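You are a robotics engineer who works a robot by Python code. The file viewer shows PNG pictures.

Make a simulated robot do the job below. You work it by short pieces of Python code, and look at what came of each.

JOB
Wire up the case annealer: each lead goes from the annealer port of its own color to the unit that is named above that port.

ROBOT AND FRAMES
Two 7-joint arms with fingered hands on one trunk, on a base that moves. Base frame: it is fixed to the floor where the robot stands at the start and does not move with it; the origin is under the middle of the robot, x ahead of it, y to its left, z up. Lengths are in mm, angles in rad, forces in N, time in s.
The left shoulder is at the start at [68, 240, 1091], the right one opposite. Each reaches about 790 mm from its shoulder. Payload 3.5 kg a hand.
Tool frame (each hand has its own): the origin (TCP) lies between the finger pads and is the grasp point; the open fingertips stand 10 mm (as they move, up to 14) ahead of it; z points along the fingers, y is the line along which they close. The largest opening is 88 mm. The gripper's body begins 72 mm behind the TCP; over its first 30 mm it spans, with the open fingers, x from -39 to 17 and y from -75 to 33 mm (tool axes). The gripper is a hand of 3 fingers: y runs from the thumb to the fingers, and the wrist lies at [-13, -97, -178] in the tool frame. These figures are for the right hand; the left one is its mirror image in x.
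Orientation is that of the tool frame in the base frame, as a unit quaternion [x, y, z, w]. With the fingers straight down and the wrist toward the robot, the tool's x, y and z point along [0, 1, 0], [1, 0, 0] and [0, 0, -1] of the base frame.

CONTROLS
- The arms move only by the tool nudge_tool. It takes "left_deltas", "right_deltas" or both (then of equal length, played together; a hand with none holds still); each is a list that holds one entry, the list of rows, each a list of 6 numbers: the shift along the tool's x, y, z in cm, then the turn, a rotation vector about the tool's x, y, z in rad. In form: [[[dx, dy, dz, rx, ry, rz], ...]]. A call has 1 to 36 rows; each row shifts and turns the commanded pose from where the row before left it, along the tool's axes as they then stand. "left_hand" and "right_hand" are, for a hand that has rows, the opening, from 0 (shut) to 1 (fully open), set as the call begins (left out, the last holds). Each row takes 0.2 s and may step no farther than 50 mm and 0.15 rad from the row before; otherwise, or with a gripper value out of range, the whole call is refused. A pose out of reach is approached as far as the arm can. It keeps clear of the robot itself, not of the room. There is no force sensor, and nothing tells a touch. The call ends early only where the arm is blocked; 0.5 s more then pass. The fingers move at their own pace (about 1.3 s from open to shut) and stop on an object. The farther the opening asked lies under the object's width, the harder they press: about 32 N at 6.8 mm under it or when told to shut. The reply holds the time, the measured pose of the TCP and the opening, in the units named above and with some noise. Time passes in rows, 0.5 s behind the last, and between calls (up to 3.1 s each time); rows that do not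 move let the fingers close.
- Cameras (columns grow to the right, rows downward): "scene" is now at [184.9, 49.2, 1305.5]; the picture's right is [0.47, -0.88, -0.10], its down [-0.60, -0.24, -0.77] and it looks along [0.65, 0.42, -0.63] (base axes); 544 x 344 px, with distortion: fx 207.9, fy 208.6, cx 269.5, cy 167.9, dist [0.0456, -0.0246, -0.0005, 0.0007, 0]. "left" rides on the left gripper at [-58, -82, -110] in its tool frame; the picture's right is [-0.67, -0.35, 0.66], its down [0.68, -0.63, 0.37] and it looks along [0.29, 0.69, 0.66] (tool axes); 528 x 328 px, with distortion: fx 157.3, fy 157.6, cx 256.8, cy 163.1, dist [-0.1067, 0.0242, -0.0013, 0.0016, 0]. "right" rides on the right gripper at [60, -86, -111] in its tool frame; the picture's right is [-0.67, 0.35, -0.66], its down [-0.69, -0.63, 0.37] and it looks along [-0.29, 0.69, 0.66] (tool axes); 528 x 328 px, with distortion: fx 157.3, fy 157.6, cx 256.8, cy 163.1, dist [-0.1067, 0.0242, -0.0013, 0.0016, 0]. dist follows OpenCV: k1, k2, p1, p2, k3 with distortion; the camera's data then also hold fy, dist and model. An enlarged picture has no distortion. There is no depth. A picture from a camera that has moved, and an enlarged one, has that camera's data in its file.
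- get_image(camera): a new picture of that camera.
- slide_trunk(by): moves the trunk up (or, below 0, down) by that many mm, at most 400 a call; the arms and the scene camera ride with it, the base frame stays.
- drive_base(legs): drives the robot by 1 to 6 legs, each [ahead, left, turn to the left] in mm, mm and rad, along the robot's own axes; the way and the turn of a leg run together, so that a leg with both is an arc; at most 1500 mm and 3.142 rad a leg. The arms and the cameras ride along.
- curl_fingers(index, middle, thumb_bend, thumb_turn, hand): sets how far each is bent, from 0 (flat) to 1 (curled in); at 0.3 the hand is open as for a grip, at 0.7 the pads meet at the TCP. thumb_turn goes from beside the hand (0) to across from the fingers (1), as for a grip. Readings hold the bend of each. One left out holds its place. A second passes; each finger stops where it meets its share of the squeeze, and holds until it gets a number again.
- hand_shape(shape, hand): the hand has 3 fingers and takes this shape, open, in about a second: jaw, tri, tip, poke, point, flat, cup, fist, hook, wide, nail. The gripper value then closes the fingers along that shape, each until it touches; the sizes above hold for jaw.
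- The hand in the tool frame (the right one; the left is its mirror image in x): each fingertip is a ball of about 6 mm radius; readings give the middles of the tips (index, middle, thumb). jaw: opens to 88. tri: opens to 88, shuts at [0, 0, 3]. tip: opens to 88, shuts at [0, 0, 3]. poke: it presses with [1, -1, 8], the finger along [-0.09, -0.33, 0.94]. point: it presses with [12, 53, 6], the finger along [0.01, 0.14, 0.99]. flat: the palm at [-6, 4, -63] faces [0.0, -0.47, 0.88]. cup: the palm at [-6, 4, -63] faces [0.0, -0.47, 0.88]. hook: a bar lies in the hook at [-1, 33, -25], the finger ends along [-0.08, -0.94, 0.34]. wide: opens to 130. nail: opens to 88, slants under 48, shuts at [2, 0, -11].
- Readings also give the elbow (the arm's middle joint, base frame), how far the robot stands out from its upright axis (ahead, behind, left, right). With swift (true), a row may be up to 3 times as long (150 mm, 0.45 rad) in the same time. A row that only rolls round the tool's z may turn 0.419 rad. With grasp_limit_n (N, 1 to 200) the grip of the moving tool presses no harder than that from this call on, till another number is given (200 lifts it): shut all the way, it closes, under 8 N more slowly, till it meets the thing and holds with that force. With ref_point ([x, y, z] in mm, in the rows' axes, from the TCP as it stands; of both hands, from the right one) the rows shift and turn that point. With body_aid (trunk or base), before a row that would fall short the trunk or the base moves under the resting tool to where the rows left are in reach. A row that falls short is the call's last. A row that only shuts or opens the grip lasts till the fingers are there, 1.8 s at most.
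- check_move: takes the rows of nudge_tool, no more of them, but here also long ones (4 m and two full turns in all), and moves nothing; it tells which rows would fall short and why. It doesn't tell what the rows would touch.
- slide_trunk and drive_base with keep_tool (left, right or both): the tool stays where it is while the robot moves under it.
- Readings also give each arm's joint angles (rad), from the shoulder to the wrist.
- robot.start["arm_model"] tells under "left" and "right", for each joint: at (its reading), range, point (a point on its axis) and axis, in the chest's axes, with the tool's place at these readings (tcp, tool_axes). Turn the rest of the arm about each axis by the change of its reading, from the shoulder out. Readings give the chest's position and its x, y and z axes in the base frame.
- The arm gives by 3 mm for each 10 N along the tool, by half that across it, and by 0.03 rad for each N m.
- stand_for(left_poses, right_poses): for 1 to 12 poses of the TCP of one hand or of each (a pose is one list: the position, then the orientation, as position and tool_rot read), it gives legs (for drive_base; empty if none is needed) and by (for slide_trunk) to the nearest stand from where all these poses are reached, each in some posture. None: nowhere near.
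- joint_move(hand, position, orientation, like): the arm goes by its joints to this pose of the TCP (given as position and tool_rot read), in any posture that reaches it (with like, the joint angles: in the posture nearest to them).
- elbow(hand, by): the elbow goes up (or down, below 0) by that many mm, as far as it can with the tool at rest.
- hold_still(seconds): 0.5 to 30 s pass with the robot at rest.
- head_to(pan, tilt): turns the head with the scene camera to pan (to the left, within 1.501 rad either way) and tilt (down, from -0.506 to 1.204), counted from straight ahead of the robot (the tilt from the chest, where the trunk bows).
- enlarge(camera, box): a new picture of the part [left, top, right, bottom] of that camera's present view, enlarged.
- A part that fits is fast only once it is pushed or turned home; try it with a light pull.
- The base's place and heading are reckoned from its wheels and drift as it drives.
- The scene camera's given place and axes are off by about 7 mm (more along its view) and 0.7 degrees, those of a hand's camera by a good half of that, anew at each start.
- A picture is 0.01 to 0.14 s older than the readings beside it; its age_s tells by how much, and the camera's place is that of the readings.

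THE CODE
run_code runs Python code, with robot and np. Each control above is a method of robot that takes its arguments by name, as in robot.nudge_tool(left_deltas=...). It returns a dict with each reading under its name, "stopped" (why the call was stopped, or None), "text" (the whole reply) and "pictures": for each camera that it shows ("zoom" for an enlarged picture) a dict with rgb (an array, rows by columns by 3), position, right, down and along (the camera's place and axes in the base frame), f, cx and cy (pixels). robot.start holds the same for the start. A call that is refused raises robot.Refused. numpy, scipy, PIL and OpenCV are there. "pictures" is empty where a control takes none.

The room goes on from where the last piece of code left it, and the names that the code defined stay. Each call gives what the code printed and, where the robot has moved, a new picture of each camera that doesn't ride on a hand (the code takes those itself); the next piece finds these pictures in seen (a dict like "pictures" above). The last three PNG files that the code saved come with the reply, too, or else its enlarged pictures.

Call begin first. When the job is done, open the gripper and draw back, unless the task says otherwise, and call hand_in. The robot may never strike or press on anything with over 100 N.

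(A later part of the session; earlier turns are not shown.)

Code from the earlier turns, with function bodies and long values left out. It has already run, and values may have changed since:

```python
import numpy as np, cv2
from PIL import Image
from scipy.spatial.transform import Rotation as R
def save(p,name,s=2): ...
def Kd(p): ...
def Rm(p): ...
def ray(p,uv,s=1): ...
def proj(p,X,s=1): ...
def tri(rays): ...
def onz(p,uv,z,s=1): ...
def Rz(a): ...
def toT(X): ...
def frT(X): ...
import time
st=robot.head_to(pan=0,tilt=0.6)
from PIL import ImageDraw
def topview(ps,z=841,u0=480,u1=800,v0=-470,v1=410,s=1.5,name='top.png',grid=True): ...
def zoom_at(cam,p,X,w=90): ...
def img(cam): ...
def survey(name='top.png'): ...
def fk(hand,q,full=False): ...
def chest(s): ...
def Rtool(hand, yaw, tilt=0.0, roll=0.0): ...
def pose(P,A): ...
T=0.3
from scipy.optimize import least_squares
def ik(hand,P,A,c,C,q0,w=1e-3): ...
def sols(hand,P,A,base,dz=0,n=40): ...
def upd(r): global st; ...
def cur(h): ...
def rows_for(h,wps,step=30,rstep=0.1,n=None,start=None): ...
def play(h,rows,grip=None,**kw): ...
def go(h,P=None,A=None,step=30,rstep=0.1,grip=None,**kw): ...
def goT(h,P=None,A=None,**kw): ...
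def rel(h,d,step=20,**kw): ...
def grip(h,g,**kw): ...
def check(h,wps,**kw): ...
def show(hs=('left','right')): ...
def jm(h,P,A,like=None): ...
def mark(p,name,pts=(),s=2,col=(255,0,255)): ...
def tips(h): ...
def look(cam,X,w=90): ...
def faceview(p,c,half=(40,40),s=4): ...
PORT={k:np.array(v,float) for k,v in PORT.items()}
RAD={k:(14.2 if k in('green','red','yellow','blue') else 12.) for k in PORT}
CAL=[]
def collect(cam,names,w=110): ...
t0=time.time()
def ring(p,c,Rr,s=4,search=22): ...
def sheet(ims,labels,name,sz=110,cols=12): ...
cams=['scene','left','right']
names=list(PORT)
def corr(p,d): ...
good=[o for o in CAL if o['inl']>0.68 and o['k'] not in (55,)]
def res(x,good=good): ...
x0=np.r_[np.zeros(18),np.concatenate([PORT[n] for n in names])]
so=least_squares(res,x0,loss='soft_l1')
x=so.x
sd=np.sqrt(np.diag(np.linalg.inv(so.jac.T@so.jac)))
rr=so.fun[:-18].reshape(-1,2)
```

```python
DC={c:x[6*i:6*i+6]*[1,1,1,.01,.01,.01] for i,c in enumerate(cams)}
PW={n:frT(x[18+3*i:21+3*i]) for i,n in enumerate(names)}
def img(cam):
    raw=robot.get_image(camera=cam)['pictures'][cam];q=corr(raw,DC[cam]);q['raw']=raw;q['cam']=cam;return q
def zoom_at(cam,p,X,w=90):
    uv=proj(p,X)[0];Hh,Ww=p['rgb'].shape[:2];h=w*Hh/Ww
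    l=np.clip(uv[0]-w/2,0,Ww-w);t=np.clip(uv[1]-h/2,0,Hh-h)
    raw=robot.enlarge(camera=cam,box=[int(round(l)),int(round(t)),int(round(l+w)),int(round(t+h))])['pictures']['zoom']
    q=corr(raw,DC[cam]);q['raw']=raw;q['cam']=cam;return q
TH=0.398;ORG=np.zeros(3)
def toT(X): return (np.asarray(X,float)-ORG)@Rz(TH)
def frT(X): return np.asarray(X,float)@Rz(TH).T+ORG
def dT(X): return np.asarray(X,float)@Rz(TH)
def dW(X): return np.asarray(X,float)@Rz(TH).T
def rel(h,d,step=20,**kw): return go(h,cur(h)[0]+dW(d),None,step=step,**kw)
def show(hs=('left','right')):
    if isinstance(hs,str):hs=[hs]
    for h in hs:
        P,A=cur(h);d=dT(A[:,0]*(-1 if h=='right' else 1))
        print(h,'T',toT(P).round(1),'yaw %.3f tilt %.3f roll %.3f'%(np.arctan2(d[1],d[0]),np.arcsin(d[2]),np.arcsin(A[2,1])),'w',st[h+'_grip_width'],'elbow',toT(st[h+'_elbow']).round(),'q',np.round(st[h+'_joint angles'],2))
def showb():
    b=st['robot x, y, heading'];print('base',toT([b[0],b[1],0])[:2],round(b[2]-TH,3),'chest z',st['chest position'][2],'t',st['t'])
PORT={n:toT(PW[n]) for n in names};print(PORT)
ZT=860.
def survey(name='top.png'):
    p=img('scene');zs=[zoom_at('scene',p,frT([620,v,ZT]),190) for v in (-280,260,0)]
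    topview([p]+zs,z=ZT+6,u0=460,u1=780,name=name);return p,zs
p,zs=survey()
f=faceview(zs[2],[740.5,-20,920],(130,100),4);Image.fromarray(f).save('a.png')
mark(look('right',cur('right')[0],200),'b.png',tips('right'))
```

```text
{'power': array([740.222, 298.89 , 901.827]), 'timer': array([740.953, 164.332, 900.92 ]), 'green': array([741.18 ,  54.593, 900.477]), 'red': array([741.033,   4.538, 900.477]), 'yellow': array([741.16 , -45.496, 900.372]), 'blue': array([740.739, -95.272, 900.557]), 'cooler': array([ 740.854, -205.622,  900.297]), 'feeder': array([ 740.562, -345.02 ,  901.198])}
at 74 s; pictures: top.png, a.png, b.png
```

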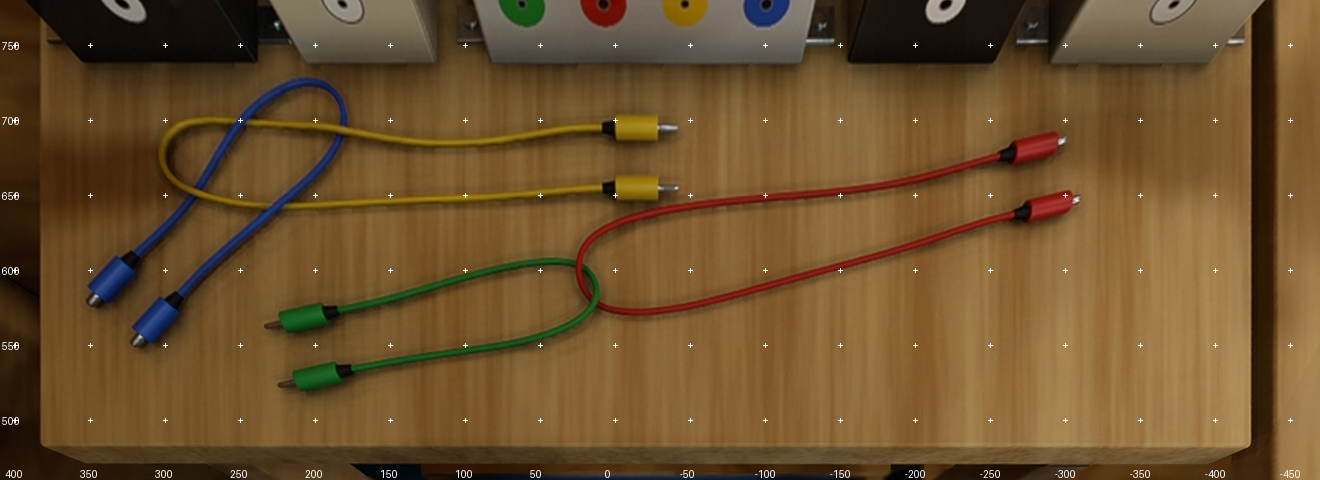

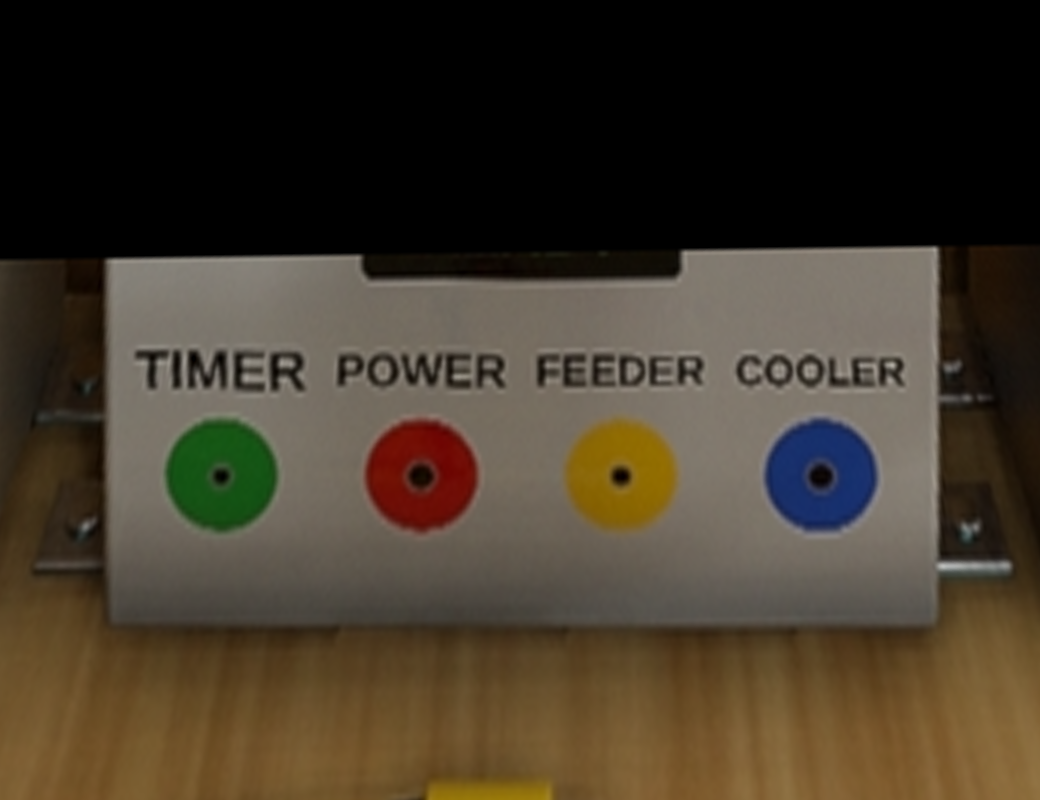

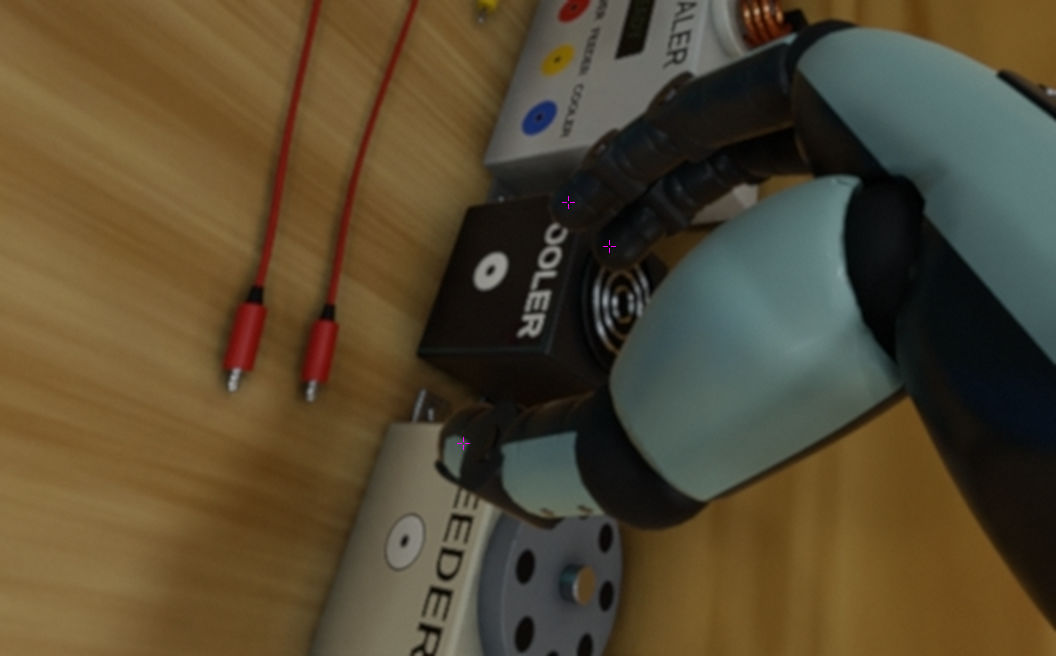

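```python
ZT=862.5
goT('right',[640,-285,940],Rtool('right',-1.3,T),grip=40/88);show('right')
X=frT([662,-287,870])
a=look('right',X,120);b=look('scene',X,90)
save(a,'a.png');save(b,'b.png')
c=look('scene',frT([675,-15,870]),90);save(c,'c.png')
```

```text
right T [ 640.9 -287.8  940. ] yaw -1.305 tilt 0.303 roll 0.002 w 40.2 elbow [ 397. -527. 1095.] q [ 1.14  1.38 -0.81  2.27  1.45 -1.72  1.36]
at 77 s; pictures: scene, a.png, b.png, c.png
```

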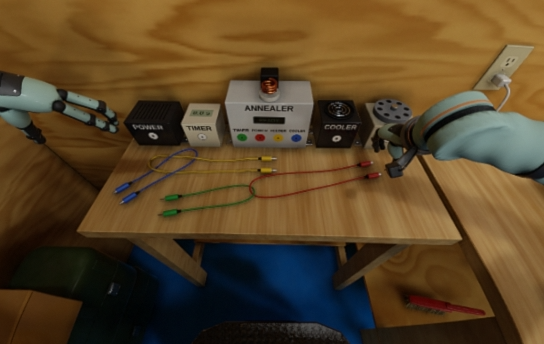

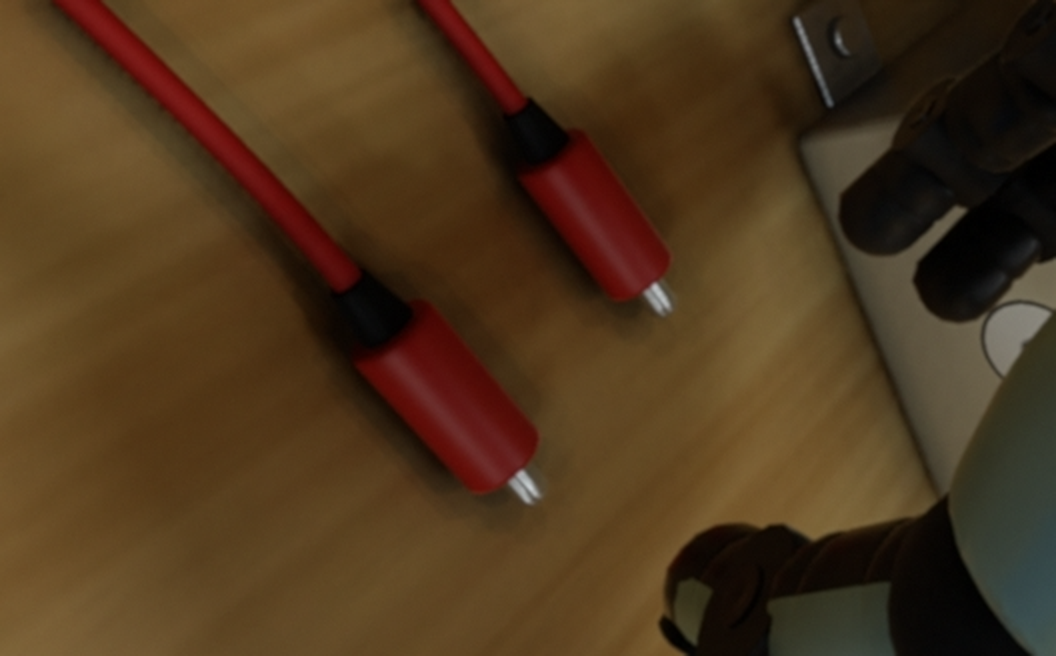

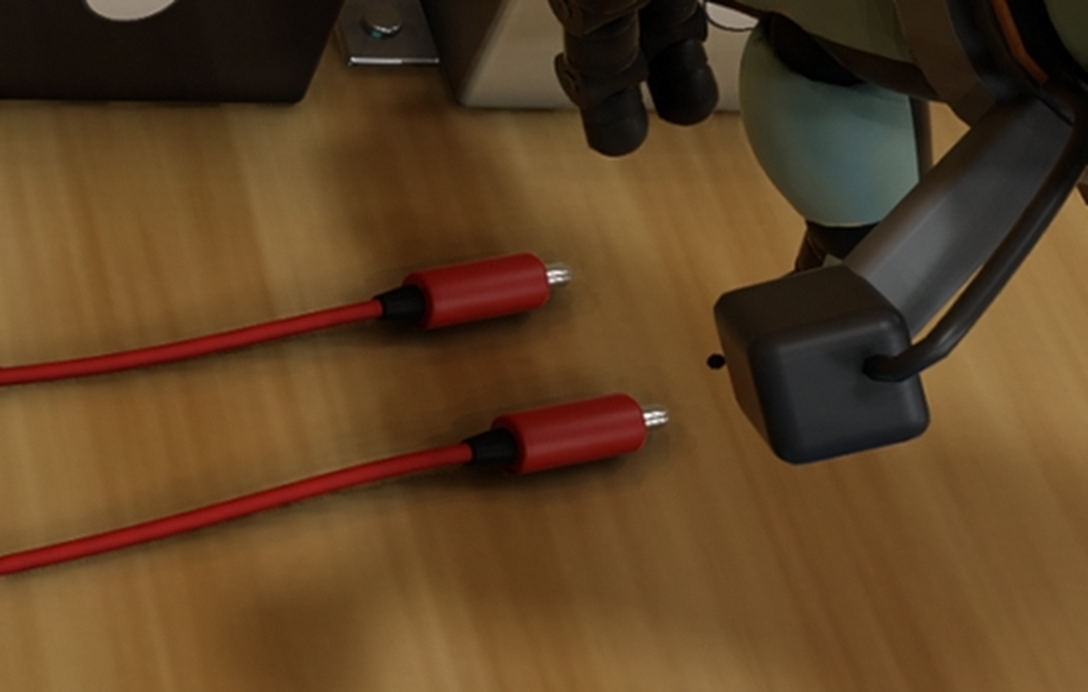

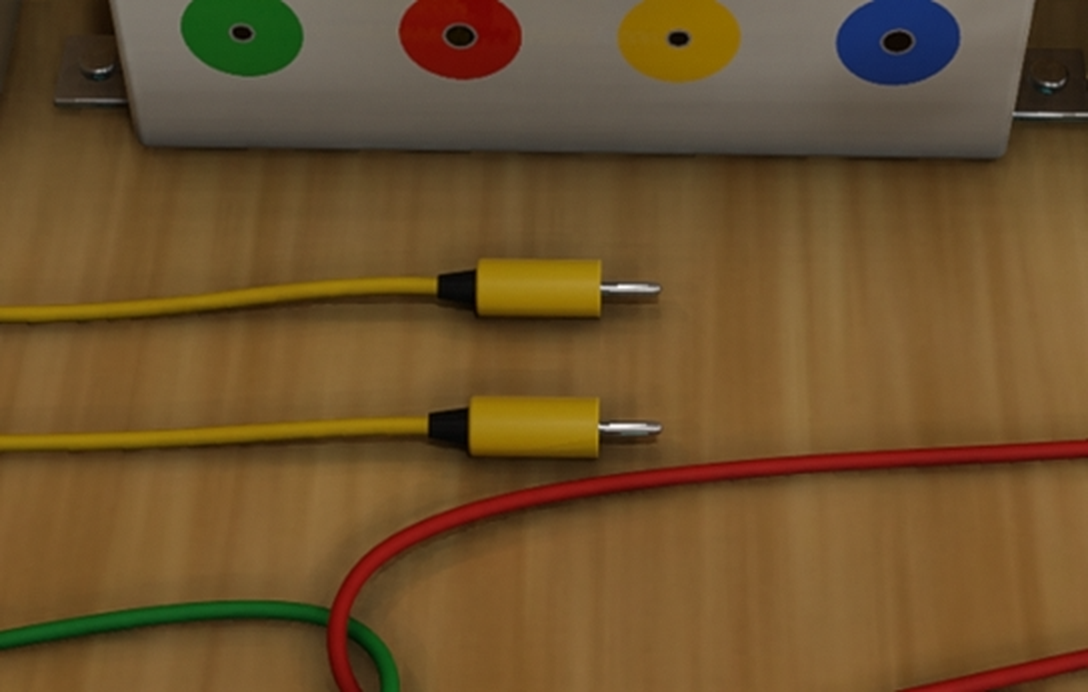

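```python
from scipy.ndimage import map_coordinates as mc
DIM={'red':dict(r=7.,L=28.,pr=2.75,pl=9.5),'blue':dict(r=7.,L=28.,pr=2.75,pl=9.5),'yellow':dict(r=6.5,L=28.,pr=1.75,pl=14.),'green':dict(r=6.5,L=28.,pr=1.75,pl=14.)}
def dvec(yaw,pit): return np.array([np.cos(yaw)*np.cos(pit),np.sin(yaw)*np.cos(pit),np.sin(pit)])
def basis(d):
    e1=np.cross([0,0,1.],d);e1/=np.linalg.norm(e1);return e1,np.cross(d,e1)
def pproj(p,X):
    c=(X-p['position'])@Rm(p);return c[:,:2]/c[:,2:]*p['f']+[p['cx'],p['cy']]
def silh(p,F,d,r,L,n=14,b=0.8):
    # silhouette of a cylinder (front centre F in table frame) as points in its own (axial, radial angle, radius) coordinates
    e1,e2=basis(d);w=toT(p['position'])-F;rho=np.hypot(w@e1,w@e2);ph=np.arctan2(w@e2,w@e1);al=np.arccos(min(1,r/rho));ax=w@d
    S=[]
    for sg in(1,-1):
        for t in np.linspace(-L+1.5,-1.5,n):S.append((t,ph+sg*al,r,0))
    for t,vis,sg in((0,ax>0,1),(-L,ax<-L,-1)):
        an=np.linspace(ph+al+.35,ph+2*np.pi-al-.35,n) if vis else np.linspace(ph-al+.35,ph+al-.35,n)
        for a_ in an:S.append((t-sg*b*0.3,a_,r-b*0.3,sg))
    return np.array(S)
def spts(S,F,d):
    e1,e2=basis(d);return frT(F+np.outer(S[:,0],d)+S[:,2:3]*(np.outer(np.cos(S[:,1]),e1)+np.outer(np.sin(S[:,1]),e2)))
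def cmask(rgb,col):
    f=rgb.astype('f4')+2;r_,g_,b_=f[...,0],f[...,1],f[...,2]
    if col=='red':return (r_>2.3*g_)&(r_>2.0*b_)&(r_>28)
    if col=='green':return (g_>1.35*r_)&(g_>1.25*b_)&(g_>22)
    if col=='blue':return (b_>1.5*r_)&(b_>1.25*g_)&(b_>28)
    if col=='yellow':return (g_>3.3*b_)&(g_>0.62*r_)&(r_>g_)&(r_>40)
def fitplug(ps,col,F,yaw,pit=0.,free=False,prior=None,win=(5,3,1.5,1.0),verbose=True):
    D=DIM[col];q=np.r_[F,yaw,pit,D['r'],D['L']].astype(float);q0=q.copy()
    pr=np.array([30,30,30,.5,.5] if prior is None else prior,float);pr=np.r_[pr,[2,4] if free else [1e-3,1e-3]]
    pre=[(cv2.GaussianBlur(p['rgb'].astype('f4'),(0,0),0.7),cmask(cv2.GaussianBlur(p['rgb'],(0,0),0.7),col).astype('f4')) for p in ps]
    for wn in win:
        obs=[]
        for p,(f,m) in zip(ps,pre):
            d=dvec(q[3],q[4]);S=silh(p,q[:3],d,q[5],q[6]);uv=pproj(p,spts(S,q[:3],d))
            S2=S.copy();side=S[:,3]==0;S2[side,0]+=.1;S2[~side,1]+=.02;tg=pproj(p,spts(S2,q[:3],d))-uv;tg/=np.linalg.norm(tg,axis=1)[:,None]
            nn=np.c_[tg[:,1],-tg[:,0]];ctr=pproj(p,frT(q[:3]-d*q[6]/2)[None])[0];nn*=np.sign(((uv-ctr)*nn).sum(1))[:,None]
            sc=p['f']/((frT(q[:3])-p['position'])@p['along']);ts=np.arange(-wn*sc-3,wn*sc+3,.25);keep=[];E=[]
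            for i in range(len(S)):
                xy=uv[i]+np.outer(ts,nn[i])
                if xy.min()<1 or xy[:,0].max()>f.shape[1]-2 or xy[:,1].max()>f.shape[0]-2:continue
                mm=mc(m,[xy[:,1],xy[:,0]],order=1)>.5;k=np.where(mm[:-1]&~mm[1:])[0];k=k[(k>=10)&(k<len(ts)-11)]
                if not len(k):continue
                k=k[np.abs(ts[k]).argmin()];c3=np.stack([mc(f[...,j],[xy[:,1],xy[:,0]],order=1) for j in range(3)],1)
                ci,co=c3[k-9],c3[k+10]
                if co.max()<0.5*ci.max() and co.max()<45:continue
                al=(c3[k-9:k+11]-co)@(ci-co)/max(1e-6,(ci-co)@(ci-co));t=ts[k-9]+0.25*(np.clip(al,0,1).sum()-0.5)
                keep.append(i);E.append(uv[i]+t*nn[i])
            if keep:obs.append((p,S[keep],np.array(E),nn[keep],sc,q[5],q[6]))
        def rs(q):
            d=dvec(q[3],q[4]);o=[]
            for p,S,E,nn,sc,r0,L0 in obs:
                S=S.copy();S[:,2]+=q[5]-r0;S[:,0]*=q[6]/L0
                o.append(((pproj(p,spts(S,q[:3],d))-E)*nn).sum(1)/sc/0.25)
            return np.concatenate(o+[(q-q0)/pr])
        s_=least_squares(rs,q,loss='cauchy' if wn<2.5 else 'soft_l1',x_scale=[1,1,1,.05,.05,1,1]);q=s_.x
    if verbose:print(col,'F',q[:3].round(2),'yaw %.3f pit %.3f r %.2f L %.2f'%tuple(q[3:]),'n',[len(o[1]) for o in obs],'med %.2f'%(np.median(np.abs(s_.fun[:-7]))*.25))
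    return dict(F=q[:3],d=dvec(q[3],q[4]),yaw=q[3],pit=q[4],col=col,r=q[5],L=q[6],obs=obs)
def overlay(ps,pls,name,pts=(),half=None,sz=520):
    if isinstance(pls,dict):pls=[pls]
    ims=[]
    for p in ps:
        s=4;im=Image.fromarray(p['rgb']);im=Image.fromarray((255*(np.array(im)/255.)**0.7).astype('u1')).resize((im.width*s,im.height*s),Image.BICUBIC);d=ImageDraw.Draw(im)
        for pl in pls:
            D=DIM[pl['col']]
            for F,r,L in((pl['F'],pl['r'],pl['L']),(pl['F']+pl['d']*D['pl'],D['pr'],D['pl'])):
                for x_,y_ in (pproj(p,spts(silh(p,F,pl['d'],r,L,n=10),F,pl['d']))+.5)*s:d.ellipse([x_-2,y_-2,x_+2,y_+2],fill=(0,255,255))
        if len(pts):
            for x_,y_ in (pproj(p,np.atleast_2d(pts))+.5)*s:d.line([x_-8,y_,x_+8,y_],fill=(255,0,255),width=2);d.line([x_,y_-8,x_,y_+8],fill=(255,0,255),width=2)
        C=frT(pls[0]['F']-pls[0]['d']*6);cx_,cy_=(pproj(p,C[None])[0]+.5)*s;hh=(half or 36)*p['f']/((C-p['position'])@p['along'])*s
        ims.append(im.crop((int(cx_-hh),int(cy_-hh),int(cx_+hh),int(cy_+hh))).resize((sz,sz),Image.LANCZOS))
    S=Image.new('RGB',(sz*len(ims),sz))
    for i,m in enumerate(ims):S.paste(m,(i*sz,0))
    S.save(name)
def guess(p,uvb,uvf,s=2,z=None):
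    z=z or ZT+7;B=toT(onz(p,uvb,z,s));F=toT(onz(p,uvf,z,s));return F,np.arctan2(F[1]-B[1],F[0]-B[0])
F,y=guess(b,(510,445),(632,422));R2=fitplug([a,b],'red',F,y,free=True)
F,y=guess(b,(420,301),(535,279));R1=fitplug([a,b],'red',F,y,free=True)
overlay([a,b],[R2,R1],'a.png',half=50)
F,y=guess(c,(478,288),(600,288));Y1=fitplug([c],'yellow',F,y,free=True,prior=[30,30,.01,.5,.01])
overlay([c],Y1,'b.png')
```

```text
red F [ 647.17 -302.77  862.89] yaw -1.277 pit -0.121 r 6.55 L 29.15 n [42, 41] med 0.16
red F [ 688.19 -294.26  861.16] yaw -1.309 pit -0.055 r 6.56 L 28.83 n [35, 42] med 0.08
yellow F [691.88 -28.58 869.5 ] yaw -1.571 pit -0.000 r 6.31 L 28.20 n [44] med 0.05
at 77 s; pictures: a.png, b.png
```

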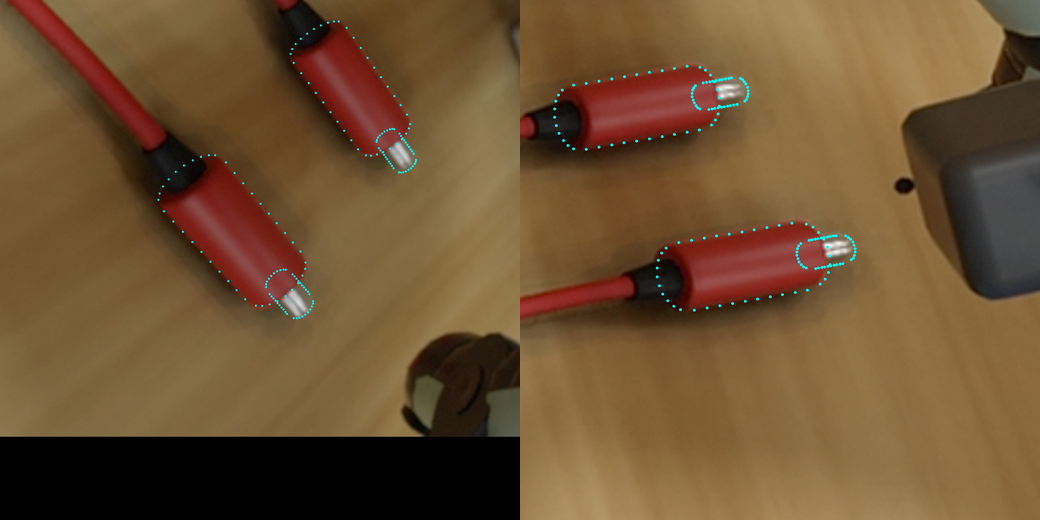

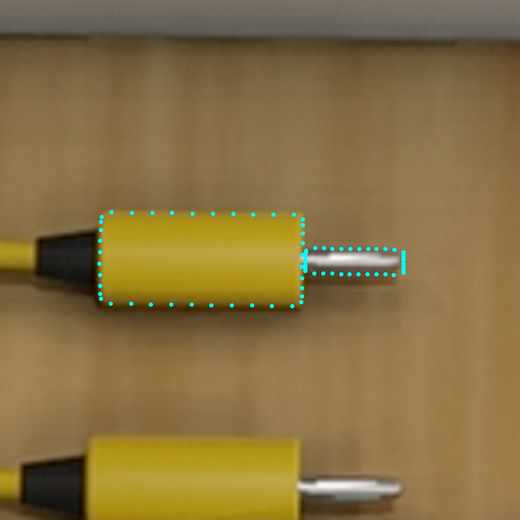

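```python
V=[a,b]
for P,y in [([660,-290,930],0.0),([600,-340,920],-0.4)]:
    goT('right',P,Rtool('right',y,T));V.append(look('right',X,130))
show('right')
for k in DIM:DIM[k]['r']=6.5
R2=fitplug(V,'red',R2['F']+[-2,2,5],R2['yaw'],free=True)
R1=fitplug(V,'red',R1['F']+[-3,2,6],R1['yaw'],free=True)
overlay(V,[R2,R1],'a.png',half=50,sz=400)
```

```text
right T [ 602.  -341.5  919.4] yaw -0.397 tilt 0.303 roll -0.006 w 40.2 elbow [ 287. -564. 1156.] q [ 0.58  1.79 -0.49  2.15  2.02 -0.76 -0.49]
red F [ 645.07 -301.    866.21] yaw -1.319 pit -0.029 r 6.50 L 27.67 n [42, 43, 11, 42] med 0.18
red F [ 685.27 -291.84  864.67] yaw -1.208 pit -0.186 r 6.37 L 28.96 n [34, 44, 29, 9] med 0.21
at 81 s; pictures: scene, a.png
```

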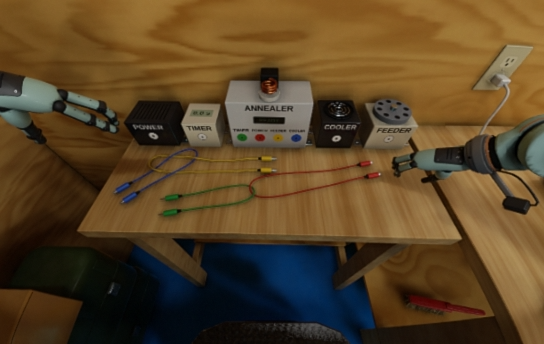

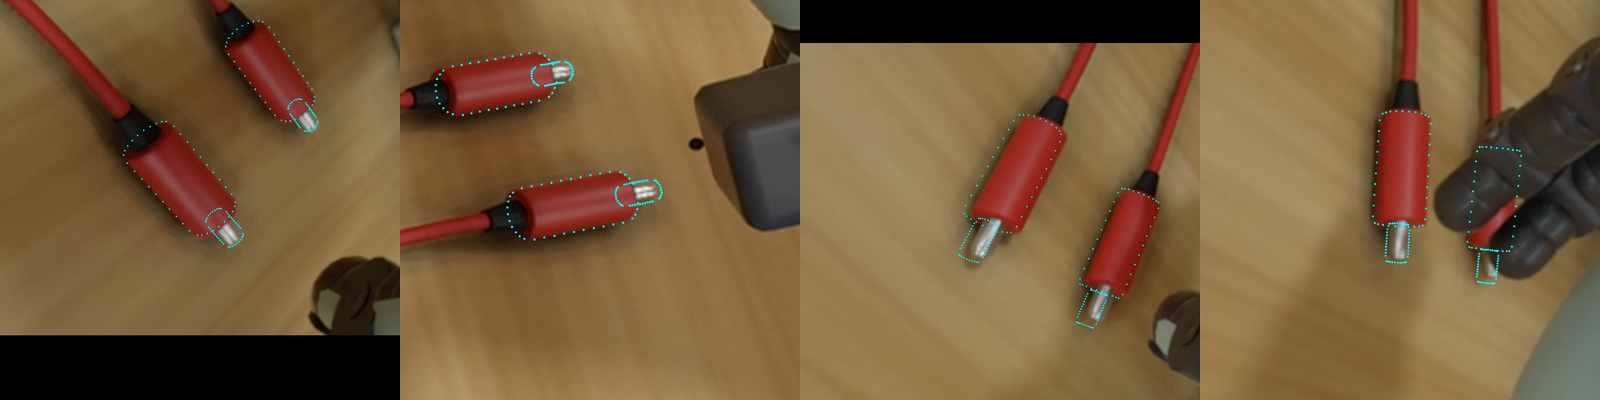

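```python
for i in range(4):
    r=robot.get_image(camera='right');p=r['pictures']['right'];print(p['position'],p['along'],p['right'],p['age_s'],r.get('right_position'),r.get('t'))
for i in range(4):
    r=upd(robot.hold_still(seconds=0.5));print(r['right_position'],r['right_tool_rot'],r['t'])
    r=robot.get_image(camera='right');p=r['pictures']['right'];print('  ',p['position'],p['along'],p['right'],p['age_s'])
v=look('right',X,130)
for w in V+[v]: fitplug([w],'red',R2['F'],R2['yaw'],prior=[30,30,.01,.5,.01])
```

```text
[ 596.9 -167.1 1007.6] [ 0.47   0.691 -0.549] [0.442 0.355 0.824] 0.023 None None
[ 596.9 -167.1 1007.6] [ 0.47   0.691 -0.549] [0.442 0.355 0.824] 0.023 None None
[ 596.9 -167.1 1007.6] [ 0.47   0.691 -0.549] [0.442 0.355 0.824] 0.023 None None
[ 596.9 -167.1 1007.6] [ 0.47   0.691 -0.549] [0.442 0.355 0.824] 0.023 None None
[687.3, -81.5, 919.5] [0.0, 0.989, -0.003, 0.151] 81.6
   [ 597.  -167.2 1007.8] [ 0.469  0.691 -0.55 ] [0.442 0.355 0.824] 0.033
[687.4, -81.4, 919.5] [0.0, 0.989, -0.003, 0.151] 82.1
   [ 597.2 -167.1 1007.8] [ 0.469  0.692 -0.55 ] [0.442 0.355 0.824] 0.043
[687.4, -81.4, 919.5] [0.0, 0.989, -0.003, 0.151] 82.6
   [ 597.2 -167.1 1007.8] [ 0.468  0.692 -0.55 ] [0.442 0.355 0.824] 0.053
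[687.4, -81.4, 919.5] [0.0, 0.989, -0.003, 0.151] 83.1
   [ 597.2 -167.1 1007.8] [ 0.468  0.692 -0.55 ] [0.442 0.355 0.824] 0.03
red F [ 645.01 -302.08  866.21] yaw -1.346 pit -0.002 r 6.50 L 28.00 n [41] med 0.07
red F [ 645.1  -300.94  866.21] yaw -1.337 pit -0.000 r 6.50 L 28.00 n [39] med 0.06
red F [ 646.76 -299.97  866.21] yaw -1.331 pit 0.000 r 6.50 L 28.00 n [44] med 0.08
red F [ 645.26 -300.86  866.21] yaw -1.337 pit -0.002 r 6.50 L 28.00 n [42] med 0.10
red F [ 645.34 -300.81  866.21] yaw -1.335 pit -0.002 r 6.50 L 28.00 n [42] med 0.10
at 83 s; pictures: scene, 261_zoom.png
```

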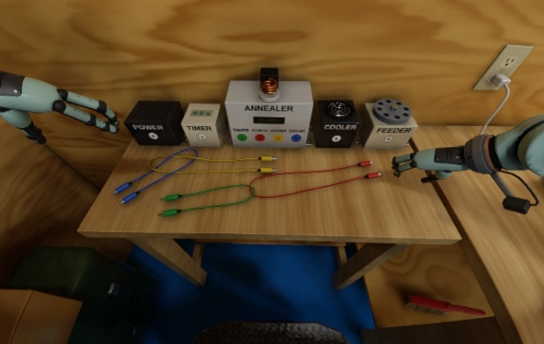

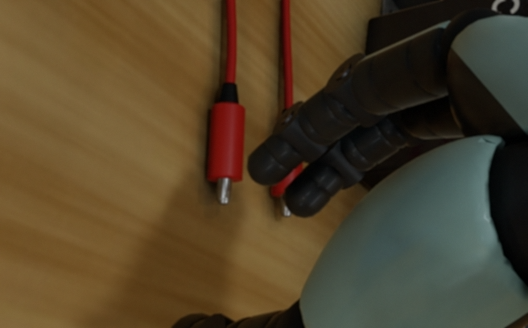

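```python
ZT=860.5;ZP=ZT+6.5
FLAT=[30,30,.01,.5,.01]
def flat(p,pl,**k): return fitplug([p],pl['col'],np.r_[pl['F'][:2],ZP],pl['yaw'],prior=FLAT,**k)
def gpose(h,pl,tilt,dz=0.,back=20.):
    A=Rtool(h,pl['yaw'],tilt)
    low=3.2*np.cos(tilt)+4.9*np.sin(tilt)
    P=pl['F']-back*dvec(pl['yaw'],0);P=np.r_[P[:2],ZT+6+low+dz]
    return frT(P)+A[:,1]*0.6,A
def hover(h,pl,tilt,dz=25,g=32):
    P,A=gpose(h,pl,tilt,dz);go(h,P,A,grip=g/88)
    v=look(h,frT(pl['F']-14*pl['d']),110);pl2=flat(v,pl);show(h);return pl2,v
R2=flat(b,R2);R1=flat(b,R1)
go('right',*gpose('right',R2,T,60))
R2,v=hover('right',R2,T)
overlay([v],R2,'a.png',pts=tips('right'),half=45,sz=700)
```

```text
red F [ 644.54 -300.44  867.  ] yaw -1.334 pit -0.001 r 6.50 L 28.00 n [40] med 0.08
red F [ 683.49 -291.06  867.  ] yaw -1.336 pit -0.003 r 6.50 L 28.00 n [41] med 0.08
red F [ 644.7  -300.88  867.  ] yaw -1.352 pit -0.001 r 6.50 L 28.00 n [26] med 0.08
right T [ 639.7 -282.4  895.9] yaw -1.338 tilt 0.298 roll -0.006 w 30.0 elbow [ 404. -519. 1063.] q [ 1.03  1.29 -0.82  2.26  1.32 -1.75  1.42]
at 86 s; pictures: scene, a.png
```

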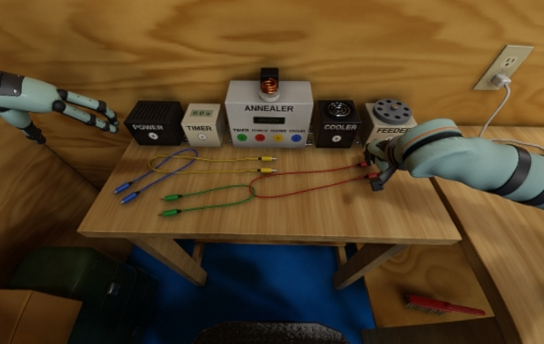

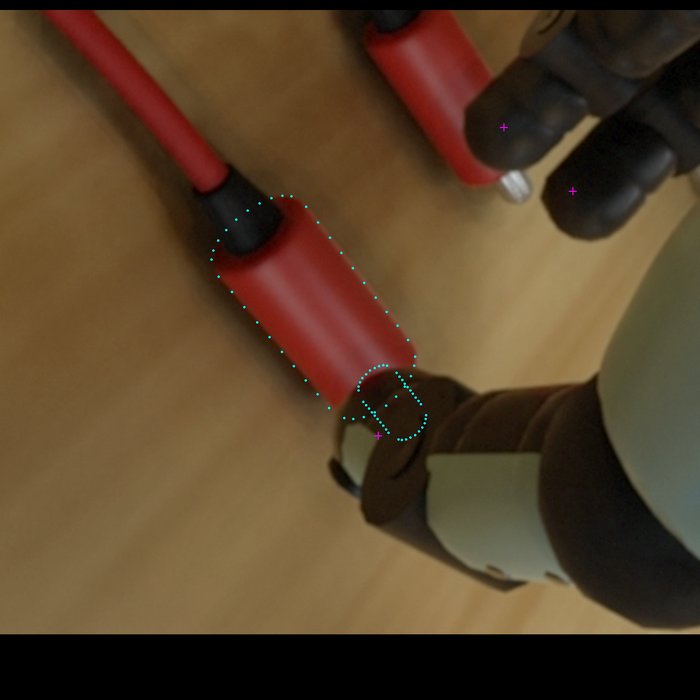

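```python
R2['yaw']=-1.34
P,A=gpose('right',R2,T,0.3)
go('right',P+[0,0,6],A,step=10);go('right',P,A,step=3);show('right');print(toT(P))
v1=look('right',cur('right')[0],110)
grip('right',0.0);show('right');print(st['right_fingertips'],toT(tips('right')))
v2=look('right',cur('right')[0],110)
pl=fitplug([v2],'red',R2['F'],R2['yaw'],prior=[3,3,1,.2,.05])
overlay([v1,v2],pl,'a.png',pts=tips('right'),half=40,sz=600)
```

```text
right T [ 641.9 -281.5  871.4] yaw -1.341 tilt 0.302 roll 0.005 w 31.9 elbow [ 403. -517. 1047.] q [ 0.98  1.25 -0.84  2.24  1.21 -1.72  1.42]
[ 640.71  -281.272  871.305]
right T [ 643.6 -280.4  872.5] yaw -1.341 tilt 0.301 roll 0.011 w 7.7 elbow [ 405. -517. 1046.] q [ 0.98  1.25 -0.84  2.24  1.21 -1.72  1.42]
[[5.0, 11.4, 5.1], [-9.0, 10.6, 2.6], [0.1, -12.1, 1.6]] [[ 654.043 -274.544  866.272]
 [ 656.12  -287.034  872.798]
 [ 631.975 -283.539  870.811]]
red F [ 647.24 -303.23  867.26] yaw -1.122 pit -0.010 r 6.50 L 28.00 n [6] med 0.02
at 90 s; pictures: scene, a.png
```

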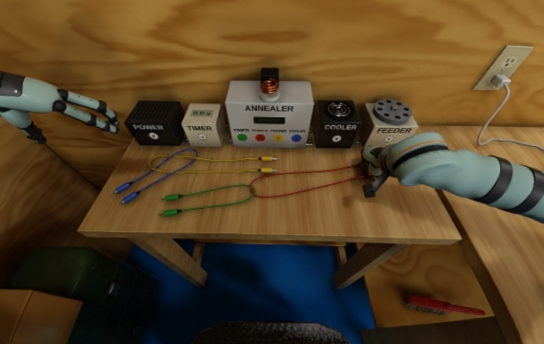

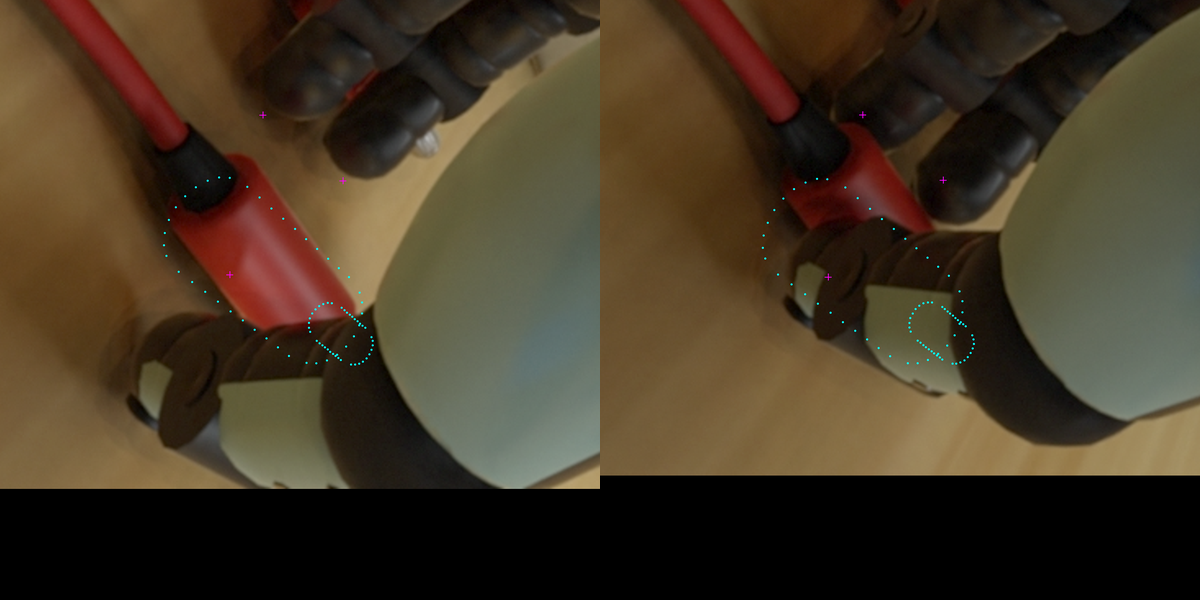

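```python
rel('right',[0,0,32],step=8);show('right');print(st['right_fingertips'])
goT('right',[610,-270,905],Rtool('right',-0.6,T),step=10,rstep=0.07);show('right')
goT('left',[610,-60,960],Rtool('left',0.0,0.4));show('left')
def held(h,pl):
    P,A=cur(h);pl['Ft']=A.T@(frT(pl['F'])-P);pl['dt']=A.T@dW(pl['d']);return pl
def predict(h,pl):
    P,A=cur(h);q=dict(pl);q['F']=toT(P+A@pl['Ft']);q['d']=dT(A@pl['dt']);q['yaw']=np.arctan2(q['d'][1],q['d'][0]);q['pit']=np.arcsin(q['d'][2]);return q
def nominal(h,col,tilt,back=20.):
    sg=-1 if h=='right' else 1;dt=np.array([sg*np.cos(tilt),0,np.sin(tilt)]);dn=np.array([-sg*np.sin(tilt),0,np.cos(tilt)])
    return predict(h,dict(col=col,r=DIM[col]['r'],L=DIM[col]['L'],dt=dt,Ft=dt*back+dn*3+[0,-.5,0]))
pl=nominal('right','red',T)
V=[look(c_,frT(pl['F']-10*pl['d']),w) for c_,w in(('right',110),('scene',90),('left',88))]
overlay(V,pl,'a.png',pts=tips('right'),half=35,sz=520)
```

```text
right T [ 643.1 -280.2  900.5] yaw -1.339 tilt 0.304 roll 0.001 w 0.1 elbow [ 401. -518. 1063.] q [ 1.04  1.28 -0.81  2.26  1.32 -1.76  1.42]
[[4.9, -0.5, 2.3], [-10.3, 3.6, 2.3], [-2.2, 4.4, -1.0]]
right T [ 607.8 -271.6  905.8] yaw -0.598 tilt 0.297 roll -0.000 w 0.1 elbow [ 339. -555. 1100.] q [ 0.83  1.53 -0.65  2.29  1.48 -1.03  0.33]
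left T [610.6 -57.9 958.5] yaw -0.003 tilt 0.397 roll -0.004 w 87.8 elbow [ 505.  307. 1040.] q [ 1.4   0.7  -0.89  2.02  1.58 -1.44  0.22]
at 97 s; pictures: scene, a.png
```

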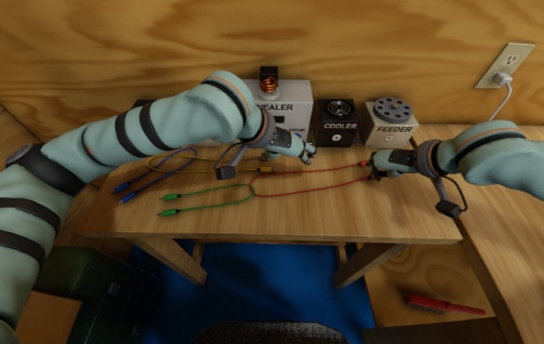

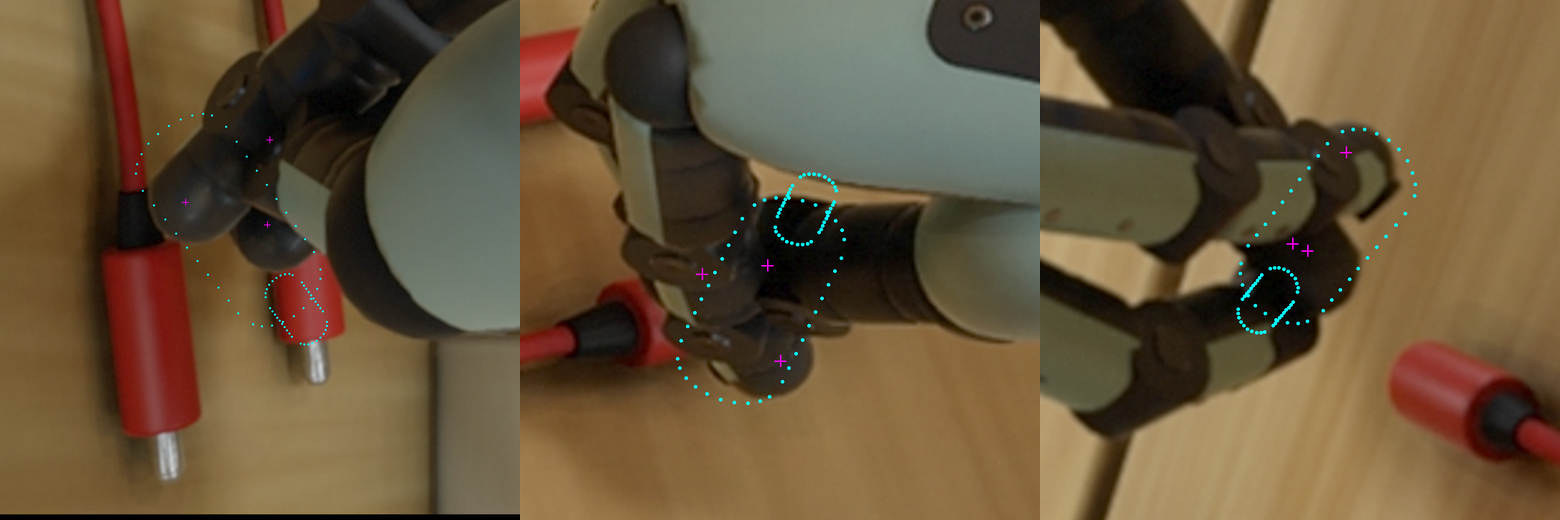

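```python
goT('left',[560,200,1060],Rtool('left',0.3,T))
goT('right',[610,-270,960],grip=0.5)
goT('right',[560,-60,1130],Rtool('right',0,0.9));show('right')
ims=[]
for shp,gs in(('jaw',(30,13)),('tri',(13,)),('tip',(13,)),('nail',(45,30,13,5))):
    upd(robot.hand_shape(shape=shp,hand='right'))
    for g in gs:
        grip('right',g/88);print(shp,g,st['right_grip_width'],st['right_fingertips'],st['right_bend'])
        P,A=cur('right');z=look('scene',P-25*A[:,2],130);mark(z,'t.png',tips('right'));ims.append(Image.open('t.png').resize((544,346)))
S=Image.new('RGB',(544*3,346*3))
for i,m in enumerate(ims):S.paste(m,(544*(i%3),346*(i//3)))
S.save('a.png');import os;os.remove('t.png')
```

```text
right T [ 561.5  -61.6 1129.9] yaw 0.003 tilt 0.902 roll -0.001 w 42.6 elbow [ 486. -429. 1169.] q [ 1.72  1.05 -0.74  2.42  1.64 -1.57  0.46]
jaw 30 28.6 [[4.9, 20.6, 3.2], [-9.2, 20.1, 3.4], [0.5, -21.2, 3.4]] [0.57, 0.57, 0.57, 1.0]
jaw 13 11.3 [[5.2, 12.7, 3.8], [-8.6, 11.4, 3.3], [-0.1, -12.1, 3.0]] [0.64, 0.64, 0.65, 1.0]
tri 13 11.8 [[7.2, 12.3, 4.4], [-7.0, 12.0, 4.2], [-0.6, -13.1, 2.1]] [0.64, 0.64, 0.64, 1.0]
tip 13 11.4 [[-0.6, 11.0, 2.9], [-7.8, -2.6, -39.0], [0.3, -11.5, 1.7]] [0.65, 0.93, 0.65, 1.0]
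nail 45 44.3 [[0.1, 27.2, -11.1], [-7.8, -2.9, -39.5], [-0.3, -29.5, -10.9]] [0.57, 0.93, 0.38, 1.0]
nail 30 30.0 [[0.6, 20.9, -11.1], [-8.4, -3.4, -39.0], [1.7, -20.9, -10.5]] [0.67, 0.92, 0.48, 1.0]
nail 13 12.7 [[3.0, 10.8, -11.6], [-7.2, -3.0, -40.1], [2.2, -12.2, -12.9]] [0.74, 0.94, 0.5, 1.0]
nail 5 3.5 [[3.0, 5.1, -10.6], [-6.9, -2.8, -41.4], [1.8, -6.8, -13.2]] [0.75, 0.94, 0.52, 1.0]
at 120 s; pictures: scene, a.png
```

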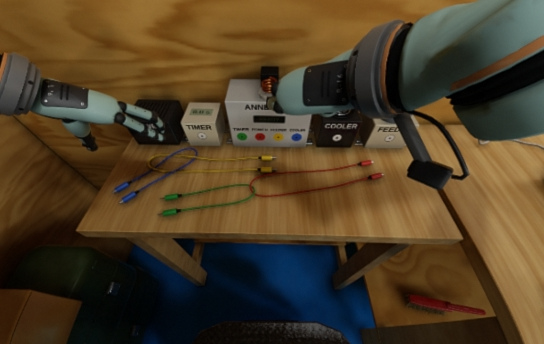

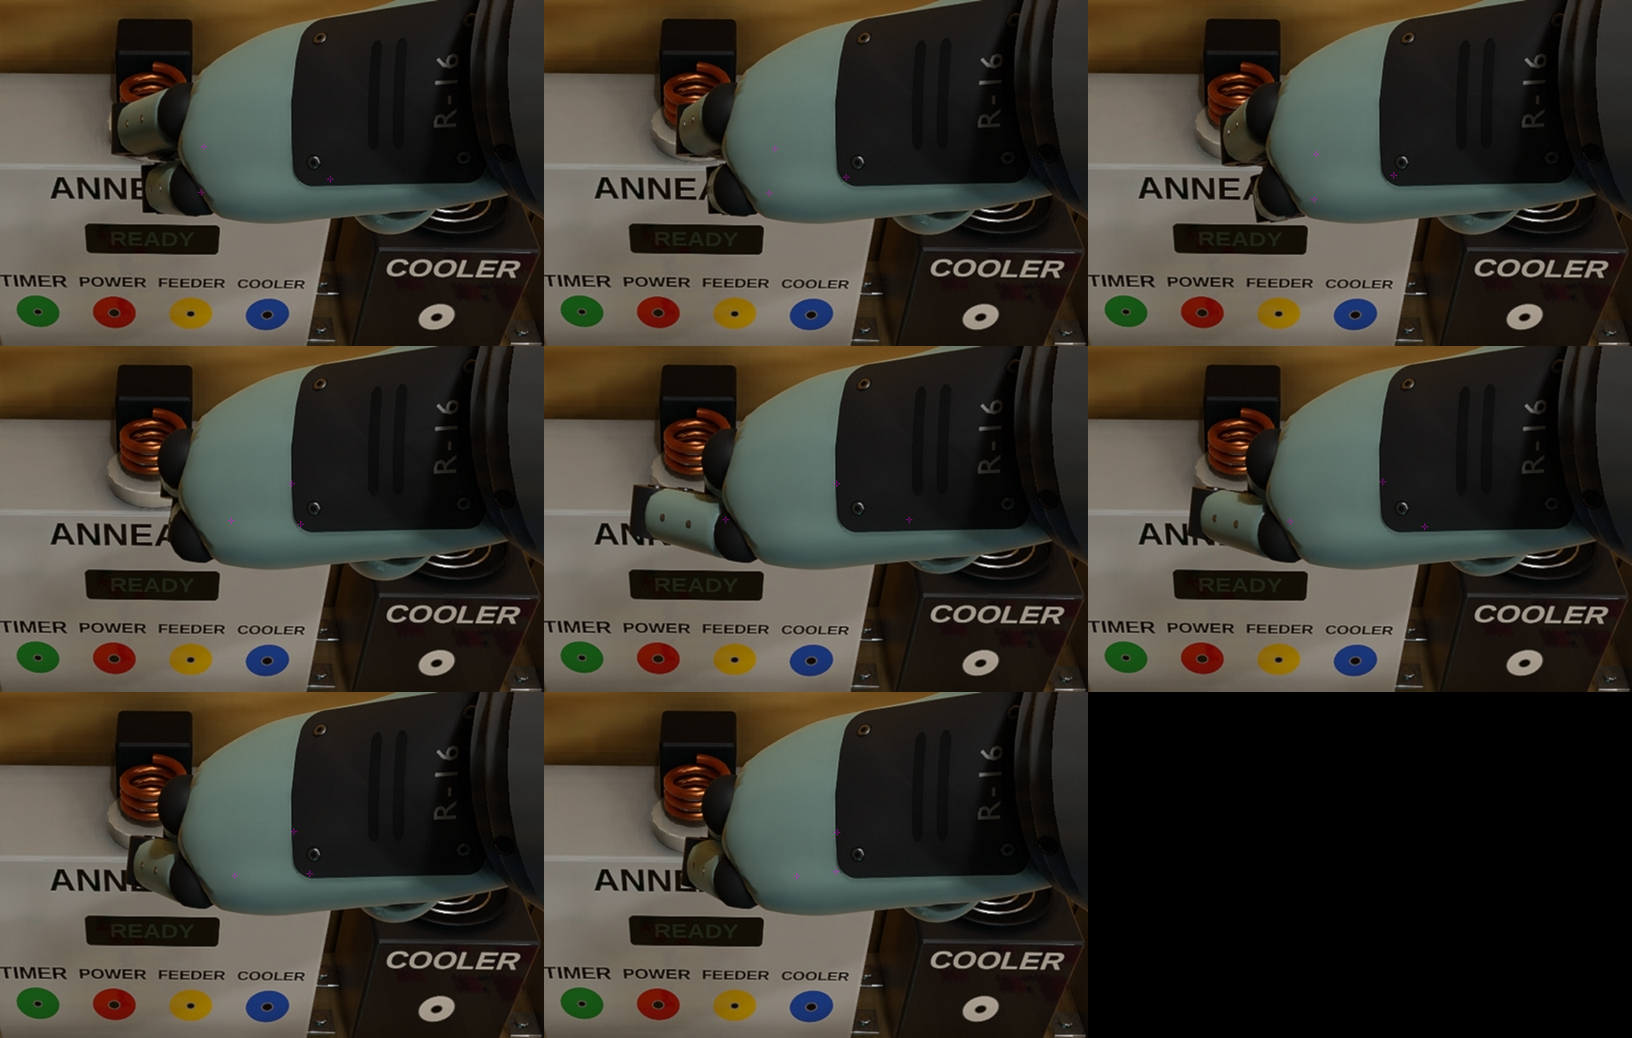

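```python
goT('right',[560,-60,1130],Rtool('right',0,-0.25));show('right')
ims=[]
for shp,gs in(('nail',(30,13)),('tip',(13,)),('tri',(13,)),('jaw',(30,13))):
    upd(robot.hand_shape(shape=shp,hand='right'))
    for g in gs:
        grip('right',g/88);print(shp,g,st['right_grip_width'],st['right_fingertips'],st['right_bend'])
        P,A=cur('right');z=look('scene',P-25*A[:,2],100);z['rgb']=(255*(z['rgb']/255.)**0.6).astype('u1');mark(z,'t.png',tips('right'));ims.append(Image.open('t.png').resize((544,346)))
S=Image.new('RGB',(544*3,346*2))
for i,m in enumerate(ims):S.paste(m,(544*(i%3),346*(i//3)))
S.save('a.png');import os;os.remove('t.png')
```

```text
right T [ 558.7  -56.8 1130.8] yaw 0.005 tilt -0.251 roll 0.006 w 4.3 elbow [ 506. -391. 1178.] q [ 1.78  0.92 -0.86  1.68  2.73 -1.72  0.35]
nail 30 30.5 [[0.9, 21.1, -9.8], [-6.6, -2.6, -39.5], [0.9, -21.1, -11.7]] [0.66, 0.93, 0.46, 1.0]
nail 13 11.9 [[3.3, 10.5, -11.6], [-7.2, -2.8, -41.2], [2.2, -12.3, -13.3]] [0.74, 0.94, 0.5, 1.0]
tip 13 11.2 [[1.5, 9.6, 3.4], [-6.3, -3.5, -40.6], [0.1, -11.5, 2.0]] [0.66, 0.93, 0.65, 1.0]
tri 13 11.6 [[7.6, 12.5, 4.0], [-7.2, 12.0, 3.5], [0.5, -12.8, 2.0]] [0.64, 0.65, 0.65, 1.0]
jaw 30 30.3 [[5.5, 19.8, 2.6], [-8.9, 21.5, 2.4], [0.1, -20.8, 2.4]] [0.57, 0.57, 0.56, 1.0]
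jaw 13 12.0 [[4.9, 12.7, 3.4], [-10.3, 11.8, 3.5], [0.2, -9.7, 2.1]] [0.65, 0.65, 0.65, 1.0]
at 137 s; pictures: scene, a.png
```

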